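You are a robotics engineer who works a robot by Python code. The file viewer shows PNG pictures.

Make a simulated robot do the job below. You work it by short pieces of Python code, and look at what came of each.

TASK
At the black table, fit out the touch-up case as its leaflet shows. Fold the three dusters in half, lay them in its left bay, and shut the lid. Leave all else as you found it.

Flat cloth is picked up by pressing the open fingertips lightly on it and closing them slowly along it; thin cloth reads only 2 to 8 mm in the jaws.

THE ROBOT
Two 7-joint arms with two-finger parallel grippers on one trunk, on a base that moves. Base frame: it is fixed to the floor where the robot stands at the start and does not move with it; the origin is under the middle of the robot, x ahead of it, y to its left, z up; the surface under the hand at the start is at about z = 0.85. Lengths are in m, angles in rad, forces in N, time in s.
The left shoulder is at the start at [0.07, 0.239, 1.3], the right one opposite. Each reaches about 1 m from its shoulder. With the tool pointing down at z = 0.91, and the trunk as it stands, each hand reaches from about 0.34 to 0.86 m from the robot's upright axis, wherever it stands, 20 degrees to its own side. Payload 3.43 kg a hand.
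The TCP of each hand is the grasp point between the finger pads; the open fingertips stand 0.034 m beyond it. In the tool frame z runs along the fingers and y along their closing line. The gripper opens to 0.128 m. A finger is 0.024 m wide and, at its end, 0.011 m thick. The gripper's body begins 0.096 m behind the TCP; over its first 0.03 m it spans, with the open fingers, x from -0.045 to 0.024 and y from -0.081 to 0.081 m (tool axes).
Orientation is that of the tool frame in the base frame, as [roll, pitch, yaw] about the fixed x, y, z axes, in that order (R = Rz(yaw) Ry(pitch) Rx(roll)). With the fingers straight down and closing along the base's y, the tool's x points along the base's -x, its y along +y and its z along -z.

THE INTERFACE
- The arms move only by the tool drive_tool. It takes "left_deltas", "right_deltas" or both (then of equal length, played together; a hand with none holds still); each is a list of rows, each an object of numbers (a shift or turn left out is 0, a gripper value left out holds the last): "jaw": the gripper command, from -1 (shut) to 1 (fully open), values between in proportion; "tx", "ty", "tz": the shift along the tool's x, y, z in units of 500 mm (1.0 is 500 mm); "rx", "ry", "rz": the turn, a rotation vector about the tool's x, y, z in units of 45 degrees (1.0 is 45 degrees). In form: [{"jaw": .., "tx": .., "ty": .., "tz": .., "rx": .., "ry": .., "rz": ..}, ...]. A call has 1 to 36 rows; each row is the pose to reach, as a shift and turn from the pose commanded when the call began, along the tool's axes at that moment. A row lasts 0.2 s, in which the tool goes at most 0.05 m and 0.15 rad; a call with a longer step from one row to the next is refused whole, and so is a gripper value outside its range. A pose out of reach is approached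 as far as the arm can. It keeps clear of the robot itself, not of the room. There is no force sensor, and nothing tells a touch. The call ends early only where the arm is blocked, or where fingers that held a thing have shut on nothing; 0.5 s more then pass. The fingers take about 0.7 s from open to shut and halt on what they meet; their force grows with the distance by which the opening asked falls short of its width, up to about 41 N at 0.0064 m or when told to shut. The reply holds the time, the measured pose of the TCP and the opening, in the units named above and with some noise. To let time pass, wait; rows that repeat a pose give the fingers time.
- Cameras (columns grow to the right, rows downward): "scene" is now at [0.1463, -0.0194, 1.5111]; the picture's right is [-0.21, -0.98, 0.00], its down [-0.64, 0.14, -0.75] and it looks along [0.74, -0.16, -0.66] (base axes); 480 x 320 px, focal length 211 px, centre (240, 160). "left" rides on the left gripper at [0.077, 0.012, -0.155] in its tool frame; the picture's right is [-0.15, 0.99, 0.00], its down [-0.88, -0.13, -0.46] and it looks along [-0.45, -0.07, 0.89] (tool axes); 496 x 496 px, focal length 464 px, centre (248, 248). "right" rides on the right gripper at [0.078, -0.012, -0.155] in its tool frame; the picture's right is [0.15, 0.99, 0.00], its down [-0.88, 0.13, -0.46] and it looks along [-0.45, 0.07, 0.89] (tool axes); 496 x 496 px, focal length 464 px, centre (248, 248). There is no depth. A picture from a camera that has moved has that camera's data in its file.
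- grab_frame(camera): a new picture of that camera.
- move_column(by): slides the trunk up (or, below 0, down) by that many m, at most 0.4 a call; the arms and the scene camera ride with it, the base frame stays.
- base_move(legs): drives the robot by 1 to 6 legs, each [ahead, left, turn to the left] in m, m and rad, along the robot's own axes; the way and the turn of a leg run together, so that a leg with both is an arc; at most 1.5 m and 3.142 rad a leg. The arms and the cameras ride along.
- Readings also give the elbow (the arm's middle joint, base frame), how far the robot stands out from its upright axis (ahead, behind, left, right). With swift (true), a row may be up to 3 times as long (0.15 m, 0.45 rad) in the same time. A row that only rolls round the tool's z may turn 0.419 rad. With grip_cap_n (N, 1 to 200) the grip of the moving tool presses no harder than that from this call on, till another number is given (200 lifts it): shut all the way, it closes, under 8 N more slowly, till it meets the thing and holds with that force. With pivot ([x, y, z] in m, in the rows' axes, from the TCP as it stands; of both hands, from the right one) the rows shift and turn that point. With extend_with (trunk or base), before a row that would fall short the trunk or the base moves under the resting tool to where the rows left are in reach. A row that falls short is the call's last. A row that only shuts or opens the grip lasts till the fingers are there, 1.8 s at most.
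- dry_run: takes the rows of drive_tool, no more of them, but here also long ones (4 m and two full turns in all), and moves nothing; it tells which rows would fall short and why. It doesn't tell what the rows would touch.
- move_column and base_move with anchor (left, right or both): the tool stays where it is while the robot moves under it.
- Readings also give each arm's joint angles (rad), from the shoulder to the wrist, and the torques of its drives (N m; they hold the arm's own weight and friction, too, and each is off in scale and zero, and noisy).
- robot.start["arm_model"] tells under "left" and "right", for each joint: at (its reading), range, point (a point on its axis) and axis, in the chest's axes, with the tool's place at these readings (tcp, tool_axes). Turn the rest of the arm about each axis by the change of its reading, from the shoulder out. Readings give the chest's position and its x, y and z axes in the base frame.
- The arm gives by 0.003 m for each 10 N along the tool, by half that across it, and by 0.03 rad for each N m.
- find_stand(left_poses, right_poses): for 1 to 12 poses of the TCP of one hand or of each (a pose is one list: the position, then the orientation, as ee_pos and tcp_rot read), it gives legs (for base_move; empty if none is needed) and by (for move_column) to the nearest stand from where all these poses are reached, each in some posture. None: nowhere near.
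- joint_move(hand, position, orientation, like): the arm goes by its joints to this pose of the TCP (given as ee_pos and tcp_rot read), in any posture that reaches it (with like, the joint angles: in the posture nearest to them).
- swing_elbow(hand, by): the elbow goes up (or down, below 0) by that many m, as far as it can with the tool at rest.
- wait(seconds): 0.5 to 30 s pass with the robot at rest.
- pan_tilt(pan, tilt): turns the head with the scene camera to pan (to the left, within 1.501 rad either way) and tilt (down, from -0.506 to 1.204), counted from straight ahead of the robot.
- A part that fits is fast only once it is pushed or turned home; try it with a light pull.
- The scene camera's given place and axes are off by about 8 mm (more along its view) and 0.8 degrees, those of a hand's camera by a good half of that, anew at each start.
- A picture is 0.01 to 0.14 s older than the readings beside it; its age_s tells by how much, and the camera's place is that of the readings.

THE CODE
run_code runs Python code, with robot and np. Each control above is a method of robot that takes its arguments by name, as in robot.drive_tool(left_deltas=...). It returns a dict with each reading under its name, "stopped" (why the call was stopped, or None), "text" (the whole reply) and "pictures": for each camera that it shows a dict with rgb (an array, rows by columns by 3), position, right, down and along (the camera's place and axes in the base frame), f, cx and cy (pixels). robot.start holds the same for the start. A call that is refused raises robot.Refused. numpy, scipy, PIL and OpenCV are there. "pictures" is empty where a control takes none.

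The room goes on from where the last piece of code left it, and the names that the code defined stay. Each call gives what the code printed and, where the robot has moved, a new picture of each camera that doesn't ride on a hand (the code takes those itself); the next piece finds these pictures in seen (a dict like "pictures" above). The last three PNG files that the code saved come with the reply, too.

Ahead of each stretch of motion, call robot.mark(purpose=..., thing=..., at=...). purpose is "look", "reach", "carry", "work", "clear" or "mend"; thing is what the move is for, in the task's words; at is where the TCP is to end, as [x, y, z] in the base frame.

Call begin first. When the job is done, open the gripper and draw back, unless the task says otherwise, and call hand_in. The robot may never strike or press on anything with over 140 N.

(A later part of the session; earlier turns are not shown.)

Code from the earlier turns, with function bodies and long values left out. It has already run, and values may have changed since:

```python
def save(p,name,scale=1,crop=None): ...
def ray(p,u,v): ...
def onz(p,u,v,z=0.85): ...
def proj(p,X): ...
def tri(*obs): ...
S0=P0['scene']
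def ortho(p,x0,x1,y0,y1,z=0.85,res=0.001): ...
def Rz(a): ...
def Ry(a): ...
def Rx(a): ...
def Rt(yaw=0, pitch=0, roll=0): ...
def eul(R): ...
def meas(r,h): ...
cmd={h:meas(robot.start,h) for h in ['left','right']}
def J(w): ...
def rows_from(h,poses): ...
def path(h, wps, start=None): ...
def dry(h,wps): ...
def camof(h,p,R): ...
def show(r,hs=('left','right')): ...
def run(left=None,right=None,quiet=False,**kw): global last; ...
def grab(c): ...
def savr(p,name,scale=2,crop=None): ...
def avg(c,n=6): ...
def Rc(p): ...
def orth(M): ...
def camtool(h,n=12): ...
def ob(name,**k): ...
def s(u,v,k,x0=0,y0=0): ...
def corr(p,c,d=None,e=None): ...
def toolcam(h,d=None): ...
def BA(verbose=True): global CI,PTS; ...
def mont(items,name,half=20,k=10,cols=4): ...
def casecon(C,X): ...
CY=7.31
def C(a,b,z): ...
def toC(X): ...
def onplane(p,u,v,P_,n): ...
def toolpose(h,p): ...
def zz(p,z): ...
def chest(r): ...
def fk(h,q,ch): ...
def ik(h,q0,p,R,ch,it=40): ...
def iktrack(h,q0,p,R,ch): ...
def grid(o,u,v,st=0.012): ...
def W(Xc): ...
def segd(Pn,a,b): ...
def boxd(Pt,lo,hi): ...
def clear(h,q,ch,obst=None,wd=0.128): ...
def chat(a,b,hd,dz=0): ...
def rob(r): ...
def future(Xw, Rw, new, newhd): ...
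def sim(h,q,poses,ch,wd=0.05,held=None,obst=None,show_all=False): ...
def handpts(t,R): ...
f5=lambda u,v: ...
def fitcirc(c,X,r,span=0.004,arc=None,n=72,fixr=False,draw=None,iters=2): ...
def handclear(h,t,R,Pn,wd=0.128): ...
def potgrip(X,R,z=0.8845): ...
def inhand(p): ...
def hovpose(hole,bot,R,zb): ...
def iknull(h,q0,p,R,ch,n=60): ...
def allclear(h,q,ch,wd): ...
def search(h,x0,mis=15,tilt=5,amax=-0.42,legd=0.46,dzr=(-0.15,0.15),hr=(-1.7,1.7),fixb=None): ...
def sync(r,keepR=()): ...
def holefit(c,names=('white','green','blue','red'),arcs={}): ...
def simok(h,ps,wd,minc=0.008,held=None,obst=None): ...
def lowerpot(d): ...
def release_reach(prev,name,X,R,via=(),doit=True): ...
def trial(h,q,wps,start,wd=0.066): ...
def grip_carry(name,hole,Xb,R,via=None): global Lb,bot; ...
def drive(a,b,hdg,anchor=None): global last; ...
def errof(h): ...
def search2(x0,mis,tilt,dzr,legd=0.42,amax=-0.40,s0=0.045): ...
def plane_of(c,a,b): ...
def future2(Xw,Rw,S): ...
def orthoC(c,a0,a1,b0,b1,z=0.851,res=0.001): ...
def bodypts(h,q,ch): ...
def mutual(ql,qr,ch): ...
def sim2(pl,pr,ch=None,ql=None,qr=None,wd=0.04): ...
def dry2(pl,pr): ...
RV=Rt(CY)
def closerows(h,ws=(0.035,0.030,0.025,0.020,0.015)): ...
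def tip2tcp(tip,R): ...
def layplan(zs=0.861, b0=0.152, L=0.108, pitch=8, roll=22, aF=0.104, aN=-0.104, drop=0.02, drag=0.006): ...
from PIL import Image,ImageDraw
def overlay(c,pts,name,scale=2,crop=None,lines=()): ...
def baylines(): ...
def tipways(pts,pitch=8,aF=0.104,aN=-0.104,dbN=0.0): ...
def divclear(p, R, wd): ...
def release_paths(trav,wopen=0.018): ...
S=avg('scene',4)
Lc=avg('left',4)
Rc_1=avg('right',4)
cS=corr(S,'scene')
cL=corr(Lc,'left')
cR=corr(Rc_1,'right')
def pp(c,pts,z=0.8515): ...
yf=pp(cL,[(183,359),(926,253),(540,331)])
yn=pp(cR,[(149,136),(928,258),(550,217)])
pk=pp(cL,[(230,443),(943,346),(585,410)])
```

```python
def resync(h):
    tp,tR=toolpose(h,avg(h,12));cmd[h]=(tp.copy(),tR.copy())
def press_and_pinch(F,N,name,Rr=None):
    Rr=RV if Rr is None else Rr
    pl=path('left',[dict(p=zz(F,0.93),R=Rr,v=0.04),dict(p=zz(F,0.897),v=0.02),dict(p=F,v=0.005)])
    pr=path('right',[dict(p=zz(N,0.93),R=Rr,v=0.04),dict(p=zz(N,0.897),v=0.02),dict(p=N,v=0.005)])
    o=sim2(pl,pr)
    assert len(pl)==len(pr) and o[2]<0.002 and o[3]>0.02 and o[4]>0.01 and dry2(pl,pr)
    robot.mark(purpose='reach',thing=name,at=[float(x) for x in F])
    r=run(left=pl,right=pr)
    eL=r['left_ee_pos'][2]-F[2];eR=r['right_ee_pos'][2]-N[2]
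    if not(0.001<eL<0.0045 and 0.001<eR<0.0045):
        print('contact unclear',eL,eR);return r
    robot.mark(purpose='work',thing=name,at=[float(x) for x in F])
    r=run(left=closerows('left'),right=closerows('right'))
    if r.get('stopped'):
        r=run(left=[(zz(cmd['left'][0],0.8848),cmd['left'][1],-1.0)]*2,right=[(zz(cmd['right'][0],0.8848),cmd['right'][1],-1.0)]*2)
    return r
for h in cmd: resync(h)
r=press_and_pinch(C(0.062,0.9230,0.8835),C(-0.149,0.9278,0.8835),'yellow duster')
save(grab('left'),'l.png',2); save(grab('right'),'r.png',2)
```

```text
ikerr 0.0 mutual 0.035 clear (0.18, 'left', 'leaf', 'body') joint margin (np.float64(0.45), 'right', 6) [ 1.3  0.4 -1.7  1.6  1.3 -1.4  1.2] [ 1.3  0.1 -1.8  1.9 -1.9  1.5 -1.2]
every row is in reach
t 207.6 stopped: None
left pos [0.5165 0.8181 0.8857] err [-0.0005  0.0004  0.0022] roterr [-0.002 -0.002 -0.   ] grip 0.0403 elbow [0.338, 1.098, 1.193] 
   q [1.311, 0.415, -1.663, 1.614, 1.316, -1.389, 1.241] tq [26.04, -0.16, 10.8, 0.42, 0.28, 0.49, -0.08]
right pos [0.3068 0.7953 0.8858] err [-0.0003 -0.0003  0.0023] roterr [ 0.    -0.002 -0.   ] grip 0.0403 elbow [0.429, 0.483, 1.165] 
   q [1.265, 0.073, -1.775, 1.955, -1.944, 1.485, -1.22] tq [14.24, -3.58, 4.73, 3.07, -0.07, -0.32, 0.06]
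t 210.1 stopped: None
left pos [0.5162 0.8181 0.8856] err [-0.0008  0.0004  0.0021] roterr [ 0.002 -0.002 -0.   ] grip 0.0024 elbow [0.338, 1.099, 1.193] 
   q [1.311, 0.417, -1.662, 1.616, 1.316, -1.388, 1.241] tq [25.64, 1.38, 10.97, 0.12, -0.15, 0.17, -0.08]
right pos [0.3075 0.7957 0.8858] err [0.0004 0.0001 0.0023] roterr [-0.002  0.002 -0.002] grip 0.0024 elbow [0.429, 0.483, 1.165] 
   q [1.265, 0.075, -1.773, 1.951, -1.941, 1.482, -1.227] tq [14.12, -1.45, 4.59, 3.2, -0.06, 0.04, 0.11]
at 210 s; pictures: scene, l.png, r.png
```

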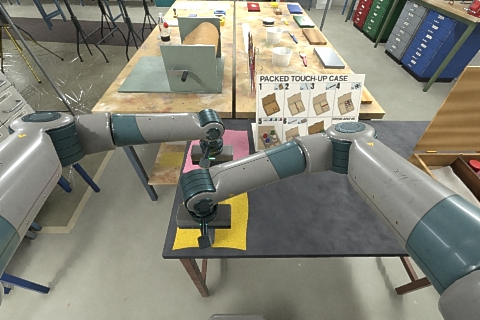

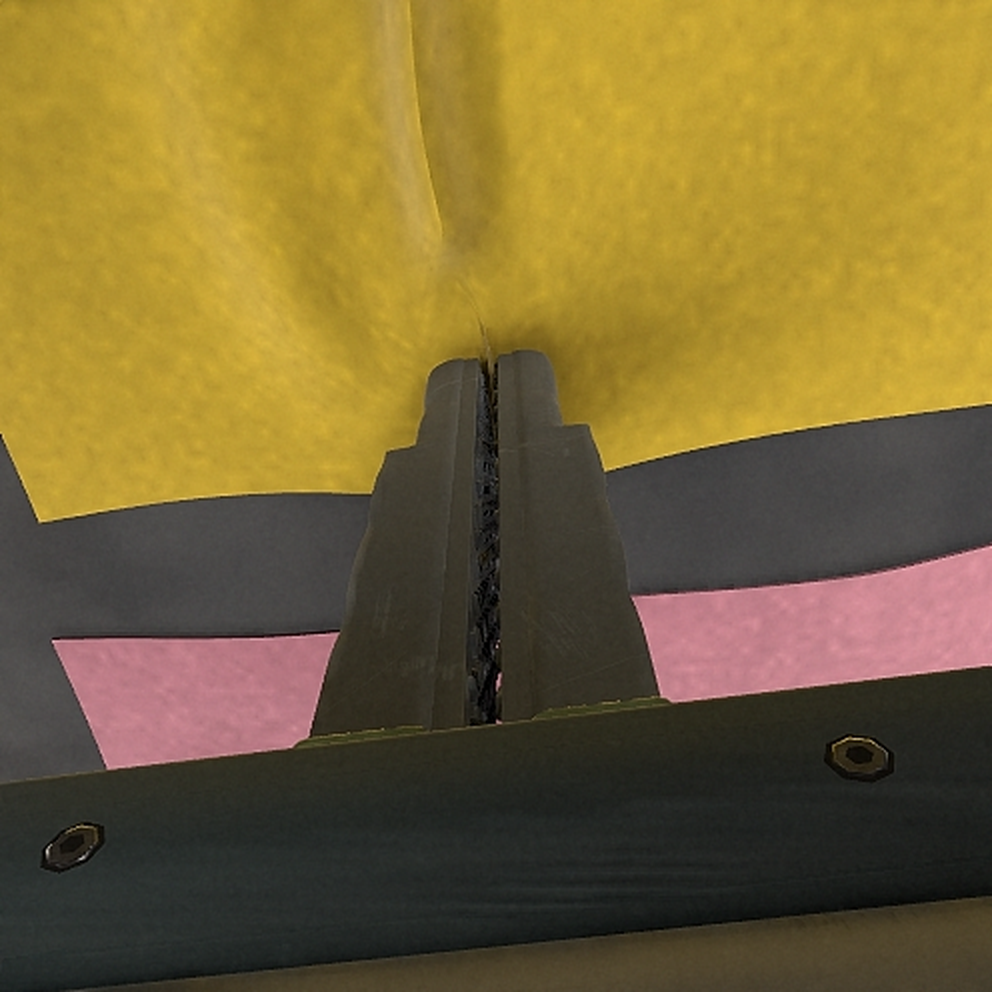

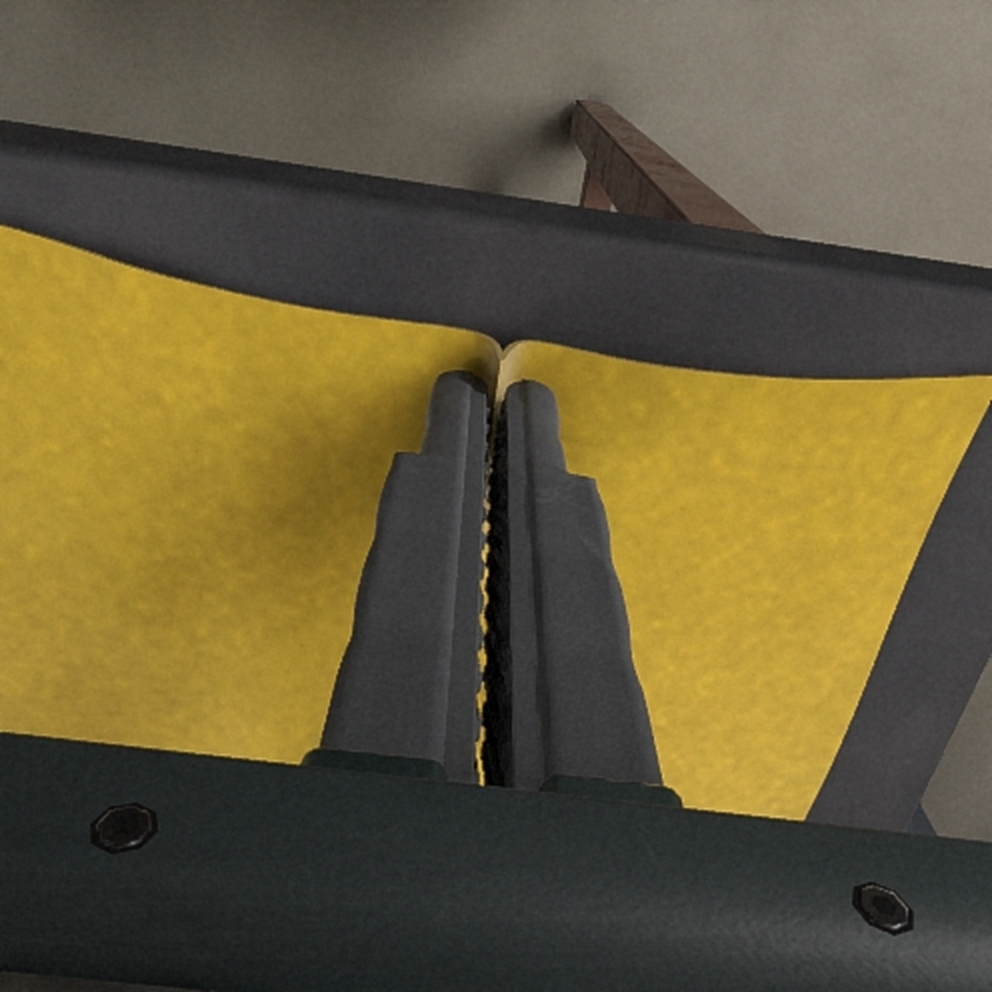

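```python
def liftpaths(aF=0.099,aN=-0.110,bm=None,z=1.095,pitch=8):
    bl=toC(cmd['left'][0]);br=toC(cmd['right'][0])
    bm=(bl[1]+br[1])/2 if bm is None else bm
    RP=Rt(CY,pitch,0)
    pl=path('left',[dict(p=C(bl[0],bl[1],0.90),v=0.02),dict(p=C(bl[0]-0.001,bl[1],1.015),v=0.03),dict(p=C(aF,bm,z),R=RP,v=0.035)])
    pr=path('right',[dict(p=C(br[0],br[1],0.90),v=0.02),dict(p=C(br[0]+0.001,br[1],1.015),v=0.03),dict(p=C(aN,bm,z),R=RP,v=0.035)])
    return pl,pr
pl,pr=liftpaths()
o=sim2(pl,pr,wd=0.003)
assert len(pl)==len(pr) and o[2]<0.002 and o[3]>0.02 and o[4]>0.01 and dry2(pl,pr)
robot.mark(purpose='work',thing='yellow duster (fold in half by lifting its midline)',at=[float(x) for x in pl[-1][0]])
r=run(left=pl,right=pr)
S=avg('scene',4);Lc=avg('left',4);Rc_1=avg('right',4)
cS=corr(S,'scene');cL=corr(Lc,'left');cR=corr(Rc_1,'right')
save(S,'s.png',4,(140,100,300,270));save(Lc,'l.png',2); save(Rc_1,'r.png',2)
```

```text
ikerr 0.0 mutual 0.032 clear (0.188, 'left', 'leaf', 'body') joint margin (np.float64(0.34), 'right', 6) [ 1.6  0.4 -1.5  1.7  1.5 -1.6  1.3] [ 1.6  0.1 -1.5  2.  -1.7  1.7 -1.2]
every row is in reach
t 213.1 stopped: None
left pos [0.5523 0.8234 1.0953] err [-0.001  -0.0014  0.0003] roterr [ 0.002  0.002 -0.   ] grip 0.0024 elbow [0.347, 1.111, 1.313] 
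   q [1.602, 0.445, -1.525, 1.709, 1.471, -1.583, 1.271] tq [29.28, -0.12, 13.13, -1.88, -0.42, 0.25, 0.0]
right pos [0.3454 0.7964 1.0944] err [-0.0006 -0.0018 -0.0006] roterr [-0.004  0.002 -0.003] grip 0.0024 elbow [0.451, 0.484, 1.312] 
   q [1.595, 0.079, -1.503, 2.063, -1.649, 1.672, -1.178] tq [16.01, -0.18, 5.54, 0.2, 0.07, -0.15, 0.14]
at 213 s; pictures: scene, s.png, l.png, r.png
```

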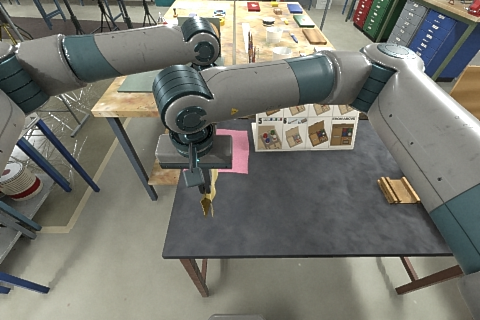

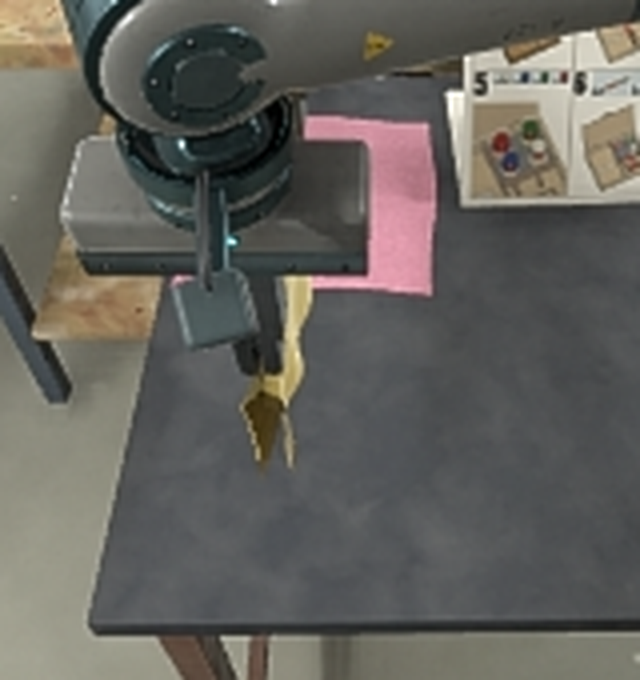

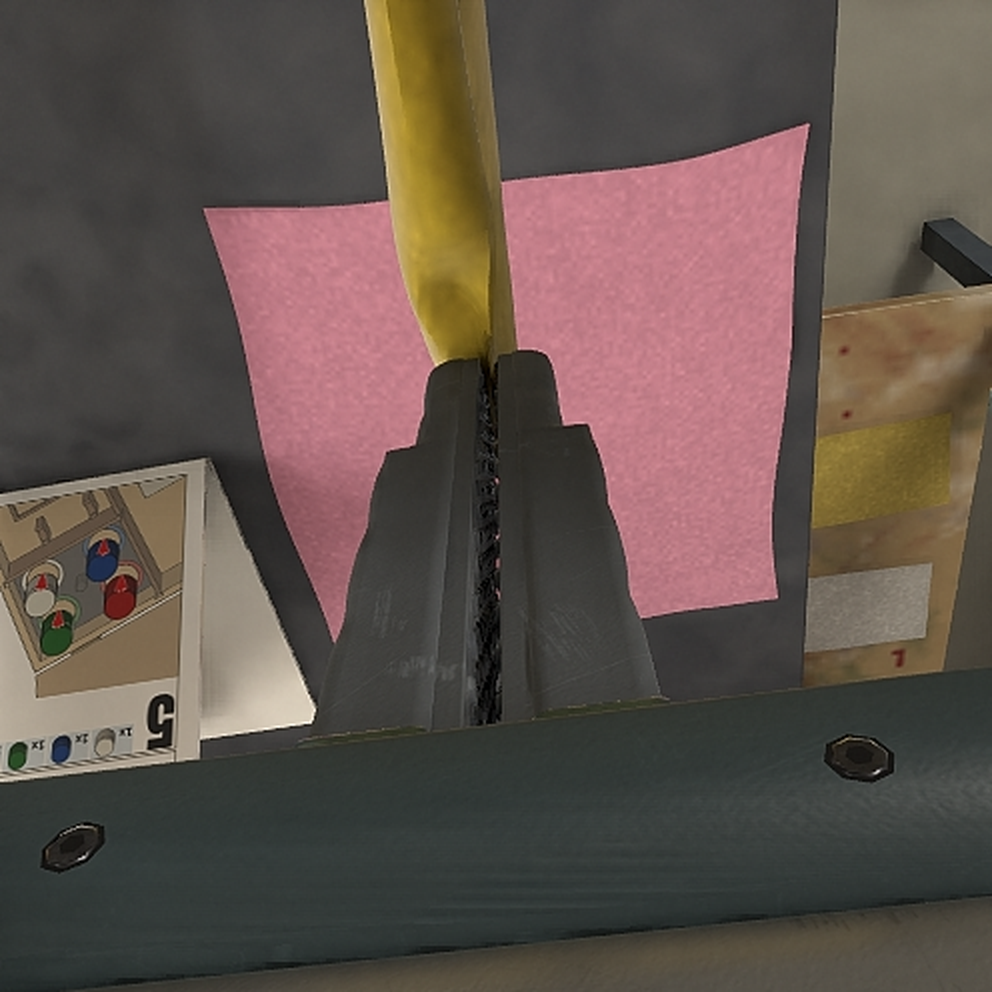

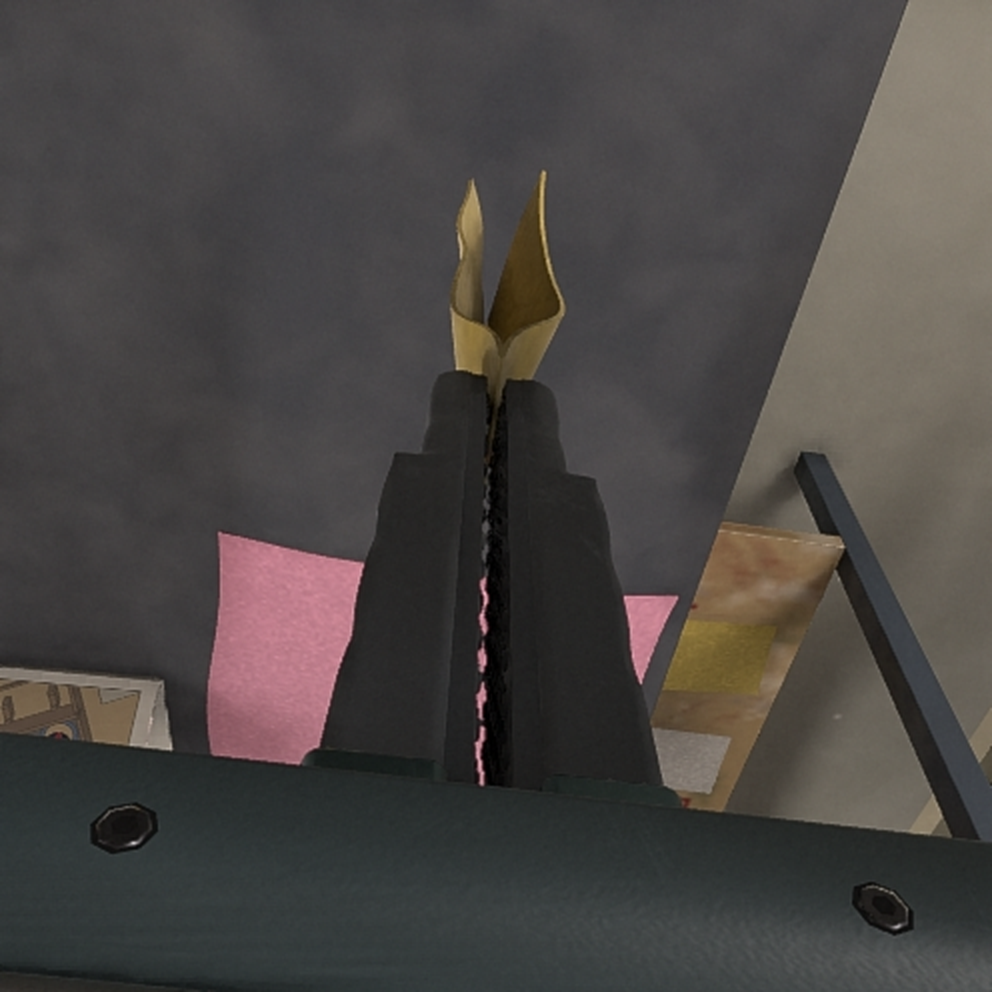

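```python
pk=pp(cL,[(204,209),(809,124),(778,598),(510,181)])
print(toC(onz(cS,140+429/4,100+122/4,0.8515)),toC(onz(cS,140+432/4,100+295/4,0.8515)))
print([ (toC(X).round(4),e) for X,e in (tri((cS,140+262/4,100+474/4),(cR,544/2,171/2)),tri((cS,140+292/4,100+470/4),(cR,472/2,179/2)))])
print(toC(cmd['left'][0]),toC(cmd['right'][0]))
robot.mark(purpose='carry',thing='yellow duster',at=[float(x) for x in C(0.099,0.146,1.095)])
r=drive(-0.542,0.068,0)
print(toC(cmd['left'][0]),toC(cmd['right'][0]),errof('left'),errof('right'),r['left_grip_width'],r['right_grip_width'])
S=avg('scene',4);Lc=avg('left',4);Rc_1=avg('right',4)
cS=corr(S,'scene');cL=corr(Lc,'left');cR=corr(Rc_1,'right')
overlay(cS,[],'s.png',8,(170,140,280,250),baylines())
overlay(cL,[],'l.png',2,None,baylines());overlay(cR,[],'r.png',2,None,baylines())
```

```text
[[0.1073, 0.8046], [0.1118, 1.0533], [0.3632, 1.0466], [0.1156, 0.9318]]
[0.361  0.7977 0.8515] [0.1066 0.8032 0.8515]
[(array([-0.1346,  0.9315,  0.9651]), [0.0017, 0.0017]), (array([-0.1261,  0.9122,  0.9542]), [0.0009, 0.0009])]
[0.099  0.9254 1.095 ] [-0.11    0.9254  1.095 ]
t 217.2 base [-0.5405  0.0655  0.    ] 0.25304289572686756 [0.67, 0.3, 0.46, 0.32] stopped None
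[0.101  0.1534 1.0948] [-0.1078  0.1503  1.0953] [-0.0007 -0.002   0.0006] [-0.0005 -0.0017 -0.0004] 0.0024 0.0024
at 217 s; pictures: scene, s.png, l.png, r.png
```

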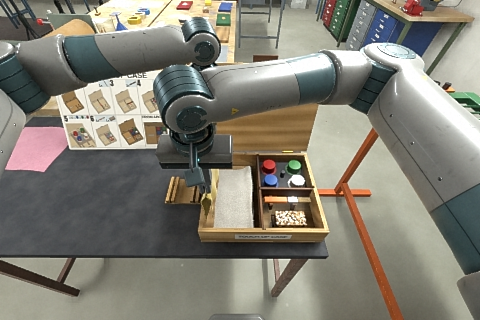

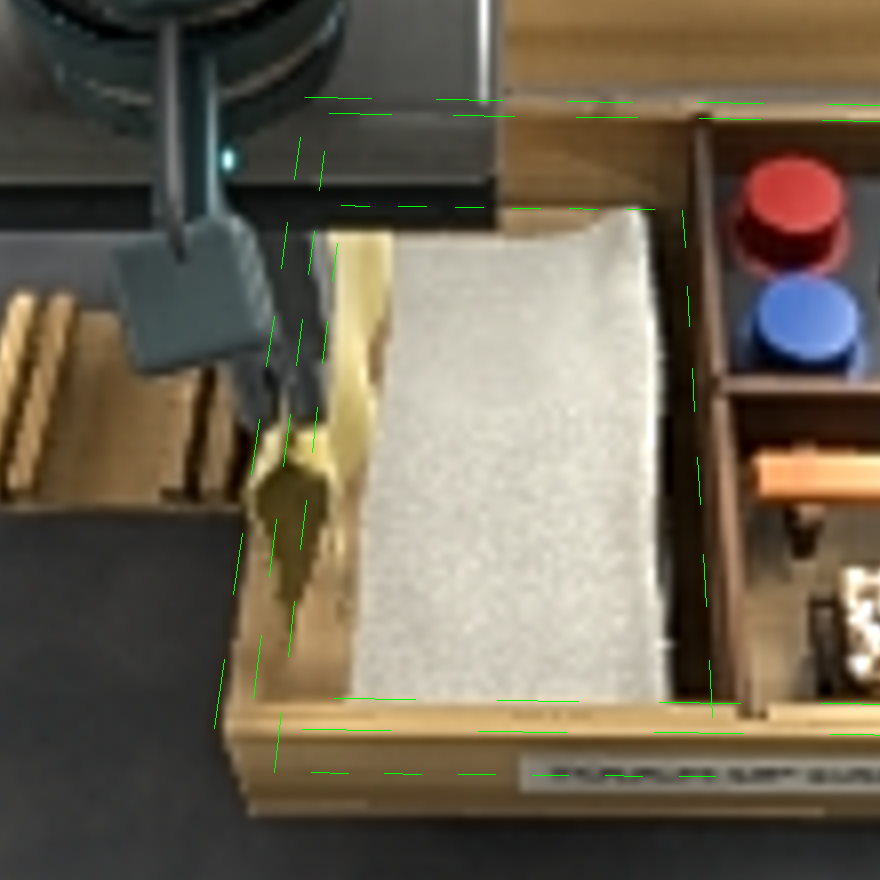

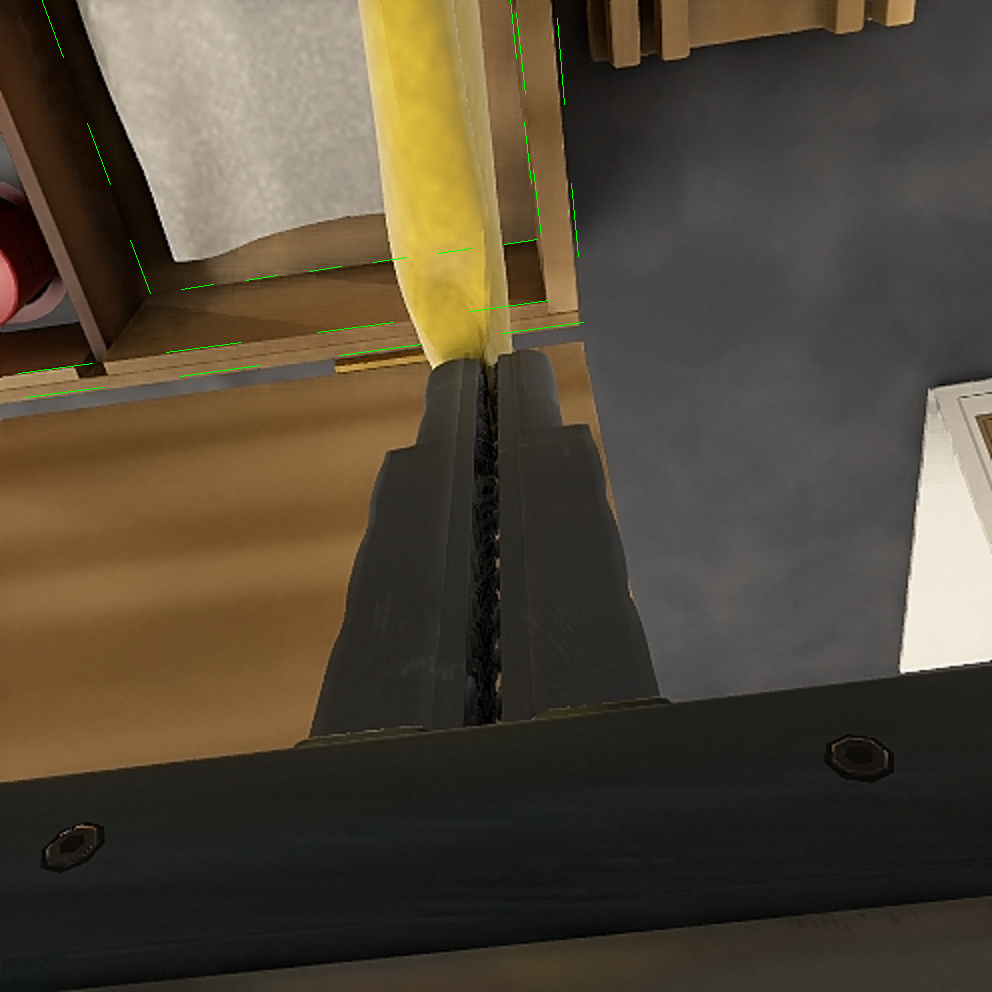

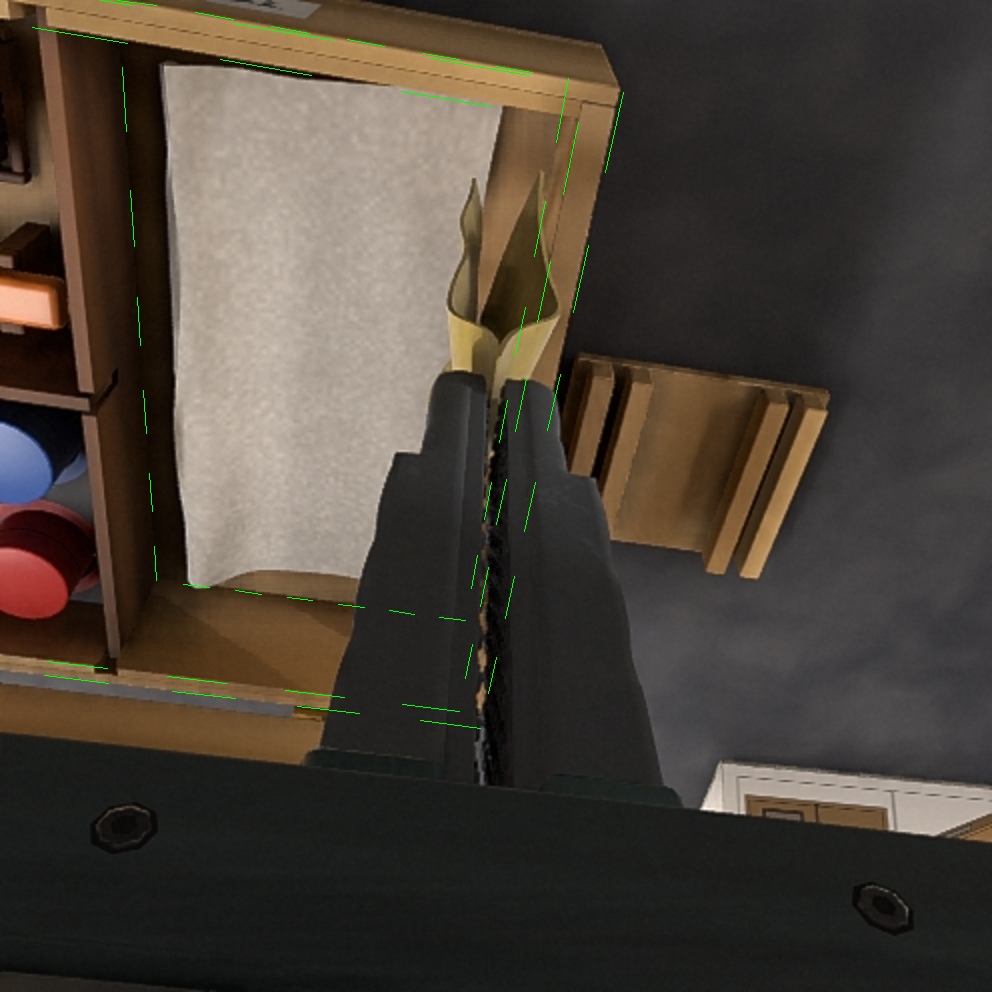

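```python
pts=[(0.148,1.03,0,0.02),(0.148,0.979,0,0.026),(0.141,0.968,1,0.02),(0.127,0.958,3,0.02),(0.044,0.883,15,0.02)]
lp=tipways(pts,aF=0.107,aN=-0.102)
pl=path('left',lp['left']);pr=path('right',lp['right'])
print(len(pl),len(pr),[divclear(p,R,0.003) for p,R,j in pl[-2:]])
o=sim2(pl,pr,wd=0.003)
assert len(pl)==len(pr) and o[2]<0.002 and o[3]>0.02 and o[4]>0.01 and dry2(pl,pr)
robot.mark(purpose='carry',thing='yellow duster',at=[float(x) for x in pl[-1][0]])
r=run(left=pl,right=pr)
save(grab('scene'),'s.png',4,(150,110,350,260));save(grab('left'),'l.png',2); save(grab('right'),'r.png',2)
```

```text
12 12 [0.0331, 0.0133]
ikerr 0.0 mutual 0.032 clear (0.019, 'left', 'lid', 'plug') joint margin (np.float64(0.25), 'right', 4) [ 1.4  0.  -1.7  1.3  1.2 -1.6  1.3] [ 1.3  0.5 -1.7  2.3 -2.2  1.3 -1.4]
every row is in reach
t 220.8 stopped: None
left pos [ 0.6688 -0.0578  0.916 ] err [-0.0012 -0.      0.0005] roterr [ 0.    -0.002  0.002] grip 0.0024 elbow [0.486, 0.171, 1.217] 
   q [1.391, 0.019, -1.731, 1.311, 1.234, -1.587, 1.351] tq [30.67, -0.82, 11.79, -0.01, -0.47, -0.13, -0.07]
right pos [ 0.4632 -0.084   0.9143] err [ 0.0005  0.0003 -0.0012] roterr [-0.002  0.002 -0.001] grip 0.0024 elbow [0.516, -0.476, 1.175] 
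   q [1.257, 0.532, -1.726, 2.269, -2.176, 1.283, -1.351] tq [15.06, 0.34, 5.04, 4.74, -0.04, -0.41, 0.13]
at 221 s; pictures: scene, s.png, l.png, r.png
```

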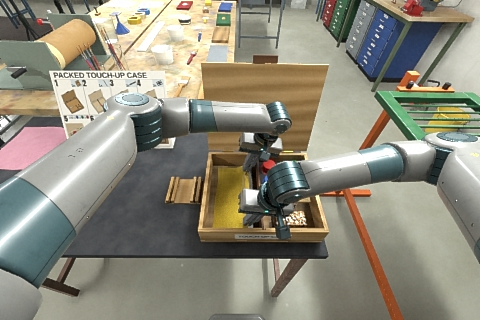

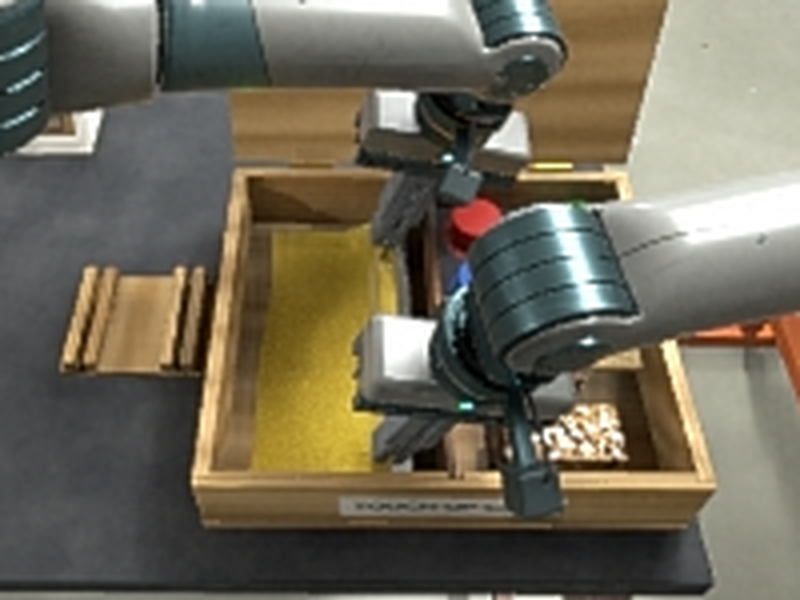

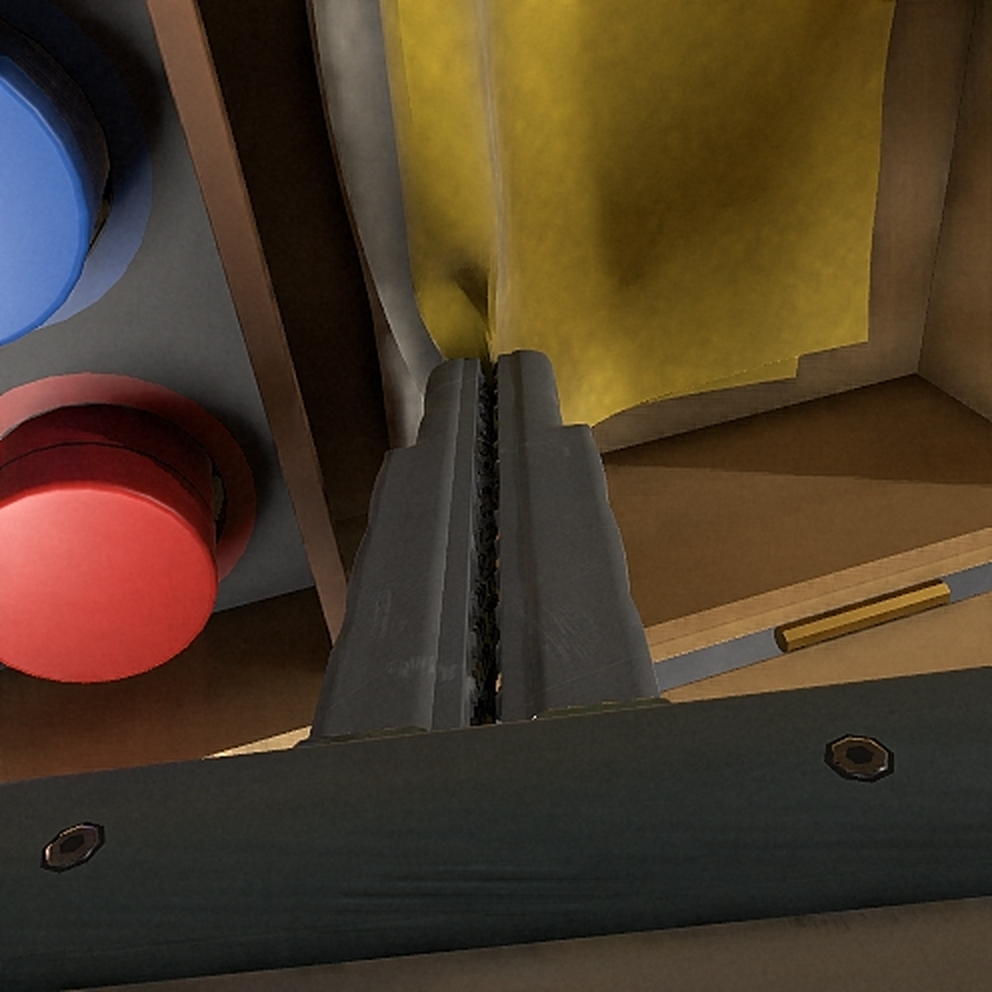

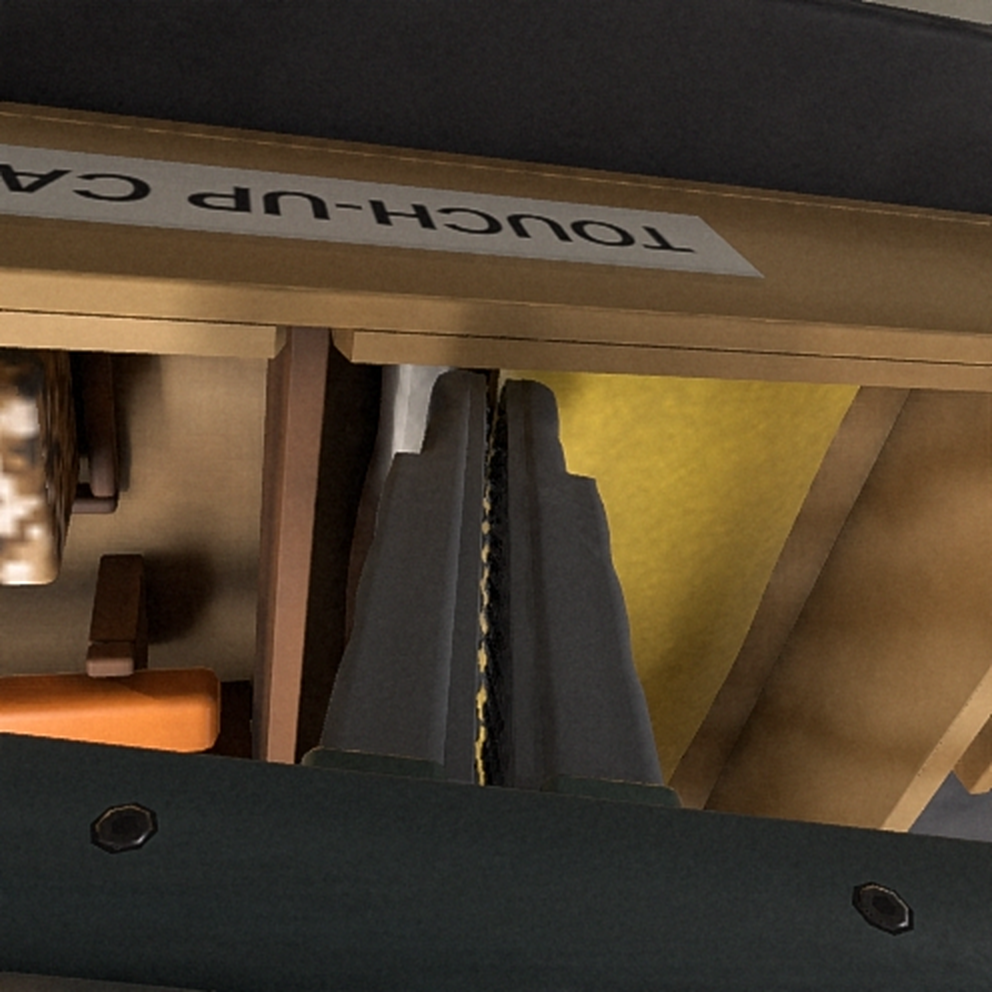

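```python
S=avg('scene',6);Lc=avg('left',6);Rc_1=avg('right',6)
cS=corr(S,'scene');cL=corr(Lc,'left');cR=corr(Rc_1,'right')
pp(cL,[(868,341),(797,377),(880,170),(895,2)],0.866)
pp(cR,[(857,387),(760,600),(668,780)],0.866)
def boost(c,name,crop,scale,g=0.6):
    a=(np.asarray(c['rgb'],float).clip(0,255)/255)**g*255
    x0,y0,x1,y1=crop
    Image.fromarray(a[y0:y1,x0:x1].astype(np.uint8)).resize(((x1-x0)*scale,(y1-y0)*scale),Image.BICUBIC).save(name)
boost(cL,'l.png',(130,0,480,250),3)
boost(cR,'r.png',(130,150,480,420),3)
boost(cS,'s.png',(195,150,275,240),10,0.8)
```

```text
[[0.1233, 0.1487], [0.1288, 0.1285], [0.0788, 0.1462], [0.0433, 0.145]]
[[-0.1067, 0.1477], [-0.0315, 0.1478], [0.0558, 0.1438]]
at 221 s; pictures: l.png, r.png, s.png
```

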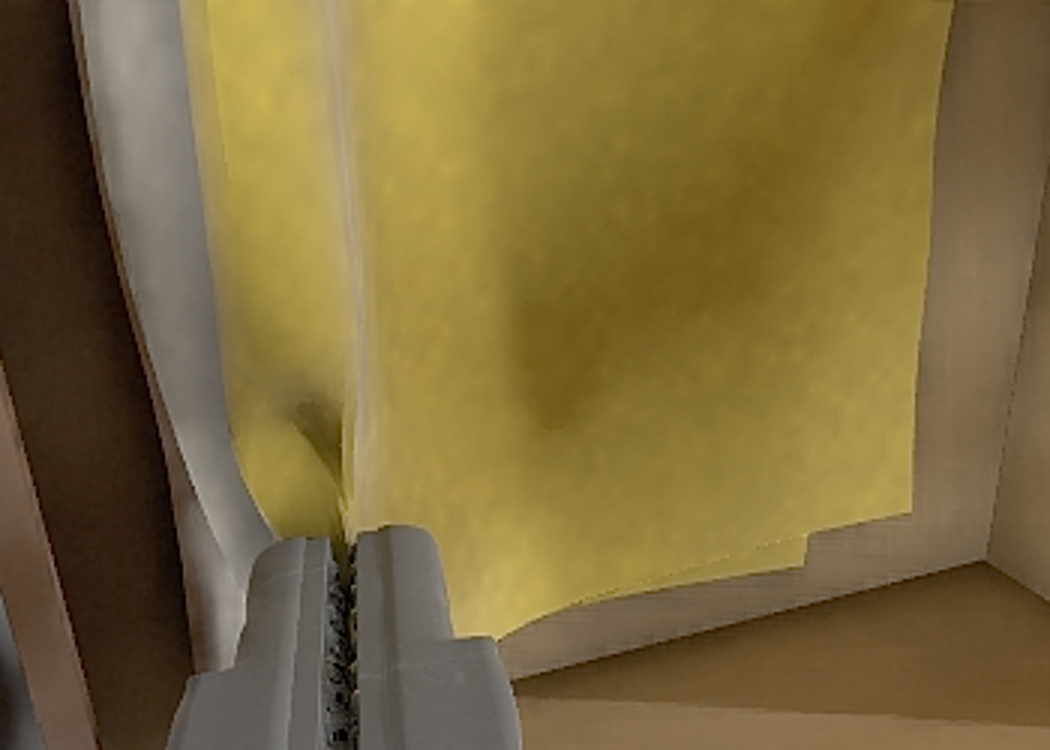

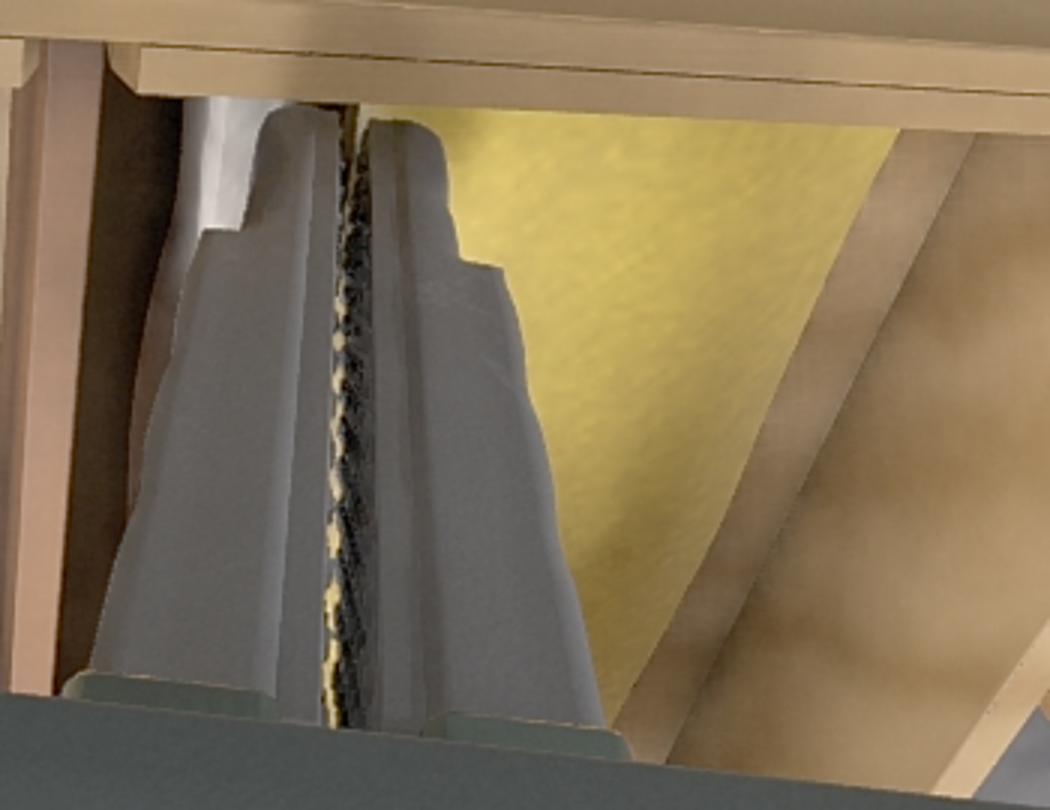

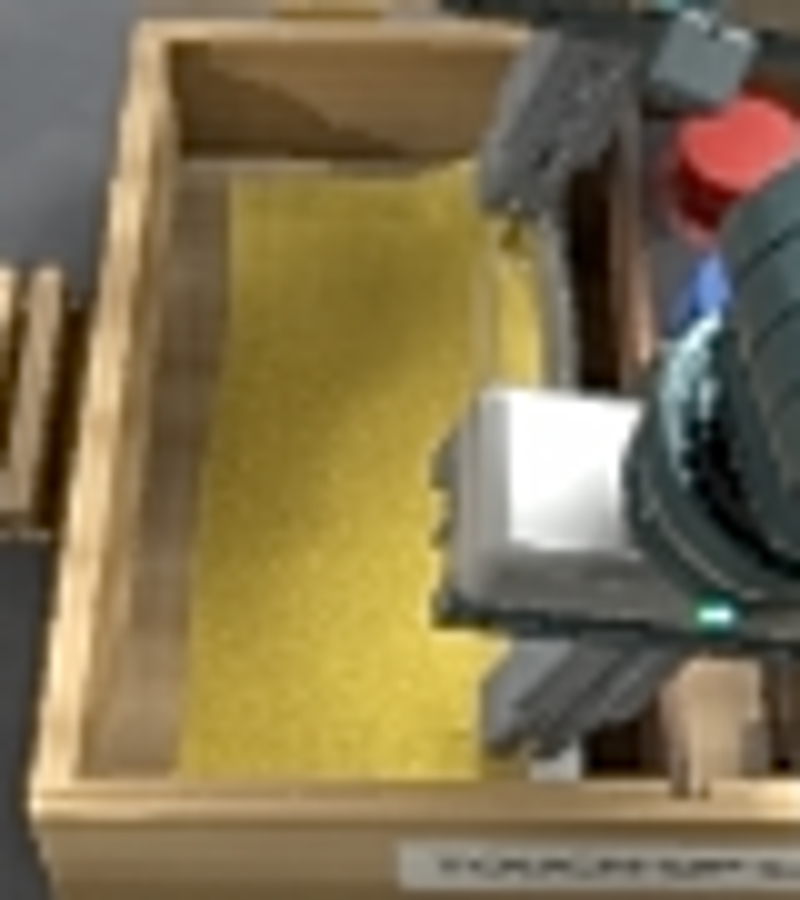

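```python
lp=tipways([(0.034,0.891,8,0.006)],aF=0.107,aN=-0.102)
pl=path('left',lp['left']);pr=path('right',lp['right'])
print(len(pl),len(pr),[divclear(p,R,0.003) for p,R,j in pl])
o=sim2(pl,pr,wd=0.003)
assert len(pl)==len(pr) and o[2]<0.002 and o[3]>0.02 and o[4]>0.01
robot.mark(purpose='work',thing='yellow duster (even its edges)',at=[float(x) for x in pl[-1][0]])
r=run(left=pl,right=pr)
S=avg('scene',6);Lc=avg('left',6);Rc_1=avg('right',6)
cS=corr(S,'scene');cL=corr(Lc,'left');cR=corr(Rc_1,'right')
boost(cL,'l.png',(130,0,480,250),3)
boost(cR,'r.png',(130,150,480,420),3)
boost(cS,'s.png',(195,150,275,240),10,0.8)
```

```text
2 2 [0.0143, 0.0148]
ikerr 0.0 mutual 0.032 clear (0.02, 'left', 'lid', 'plug') joint margin (np.float64(0.26), 'right', 4) [ 1.4  0.1 -1.7  1.4  1.2 -1.5  1.3] [ 1.3  0.5 -1.7  2.3 -2.1  1.4 -1.3]
t 221.7 stopped: None
left pos [ 0.6696 -0.0639  0.9248] err [-0.0011 -0.0002  0.0005] roterr [ 0.002 -0.    -0.   ] grip 0.0024 elbow [0.484, 0.196, 1.22] 
   q [1.396, 0.079, -1.696, 1.381, 1.25, -1.504, 1.351] tq [30.18, -1.04, 12.45, 0.64, -0.4, 0.07, -0.04]
right pos [ 0.4642 -0.0899  0.9235] err [ 0.0008  0.0003 -0.0008] roterr [-0.005  0.002 -0.003] grip 0.0024 elbow [0.529, -0.45, 1.191] 
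   q [1.309, 0.471, -1.738, 2.262, -2.108, 1.403, -1.306] tq [15.47, -0.46, 5.06, 3.91, -0.01, -0.13, 0.1]
at 222 s; pictures: scene, l.png, r.png, s.png
```

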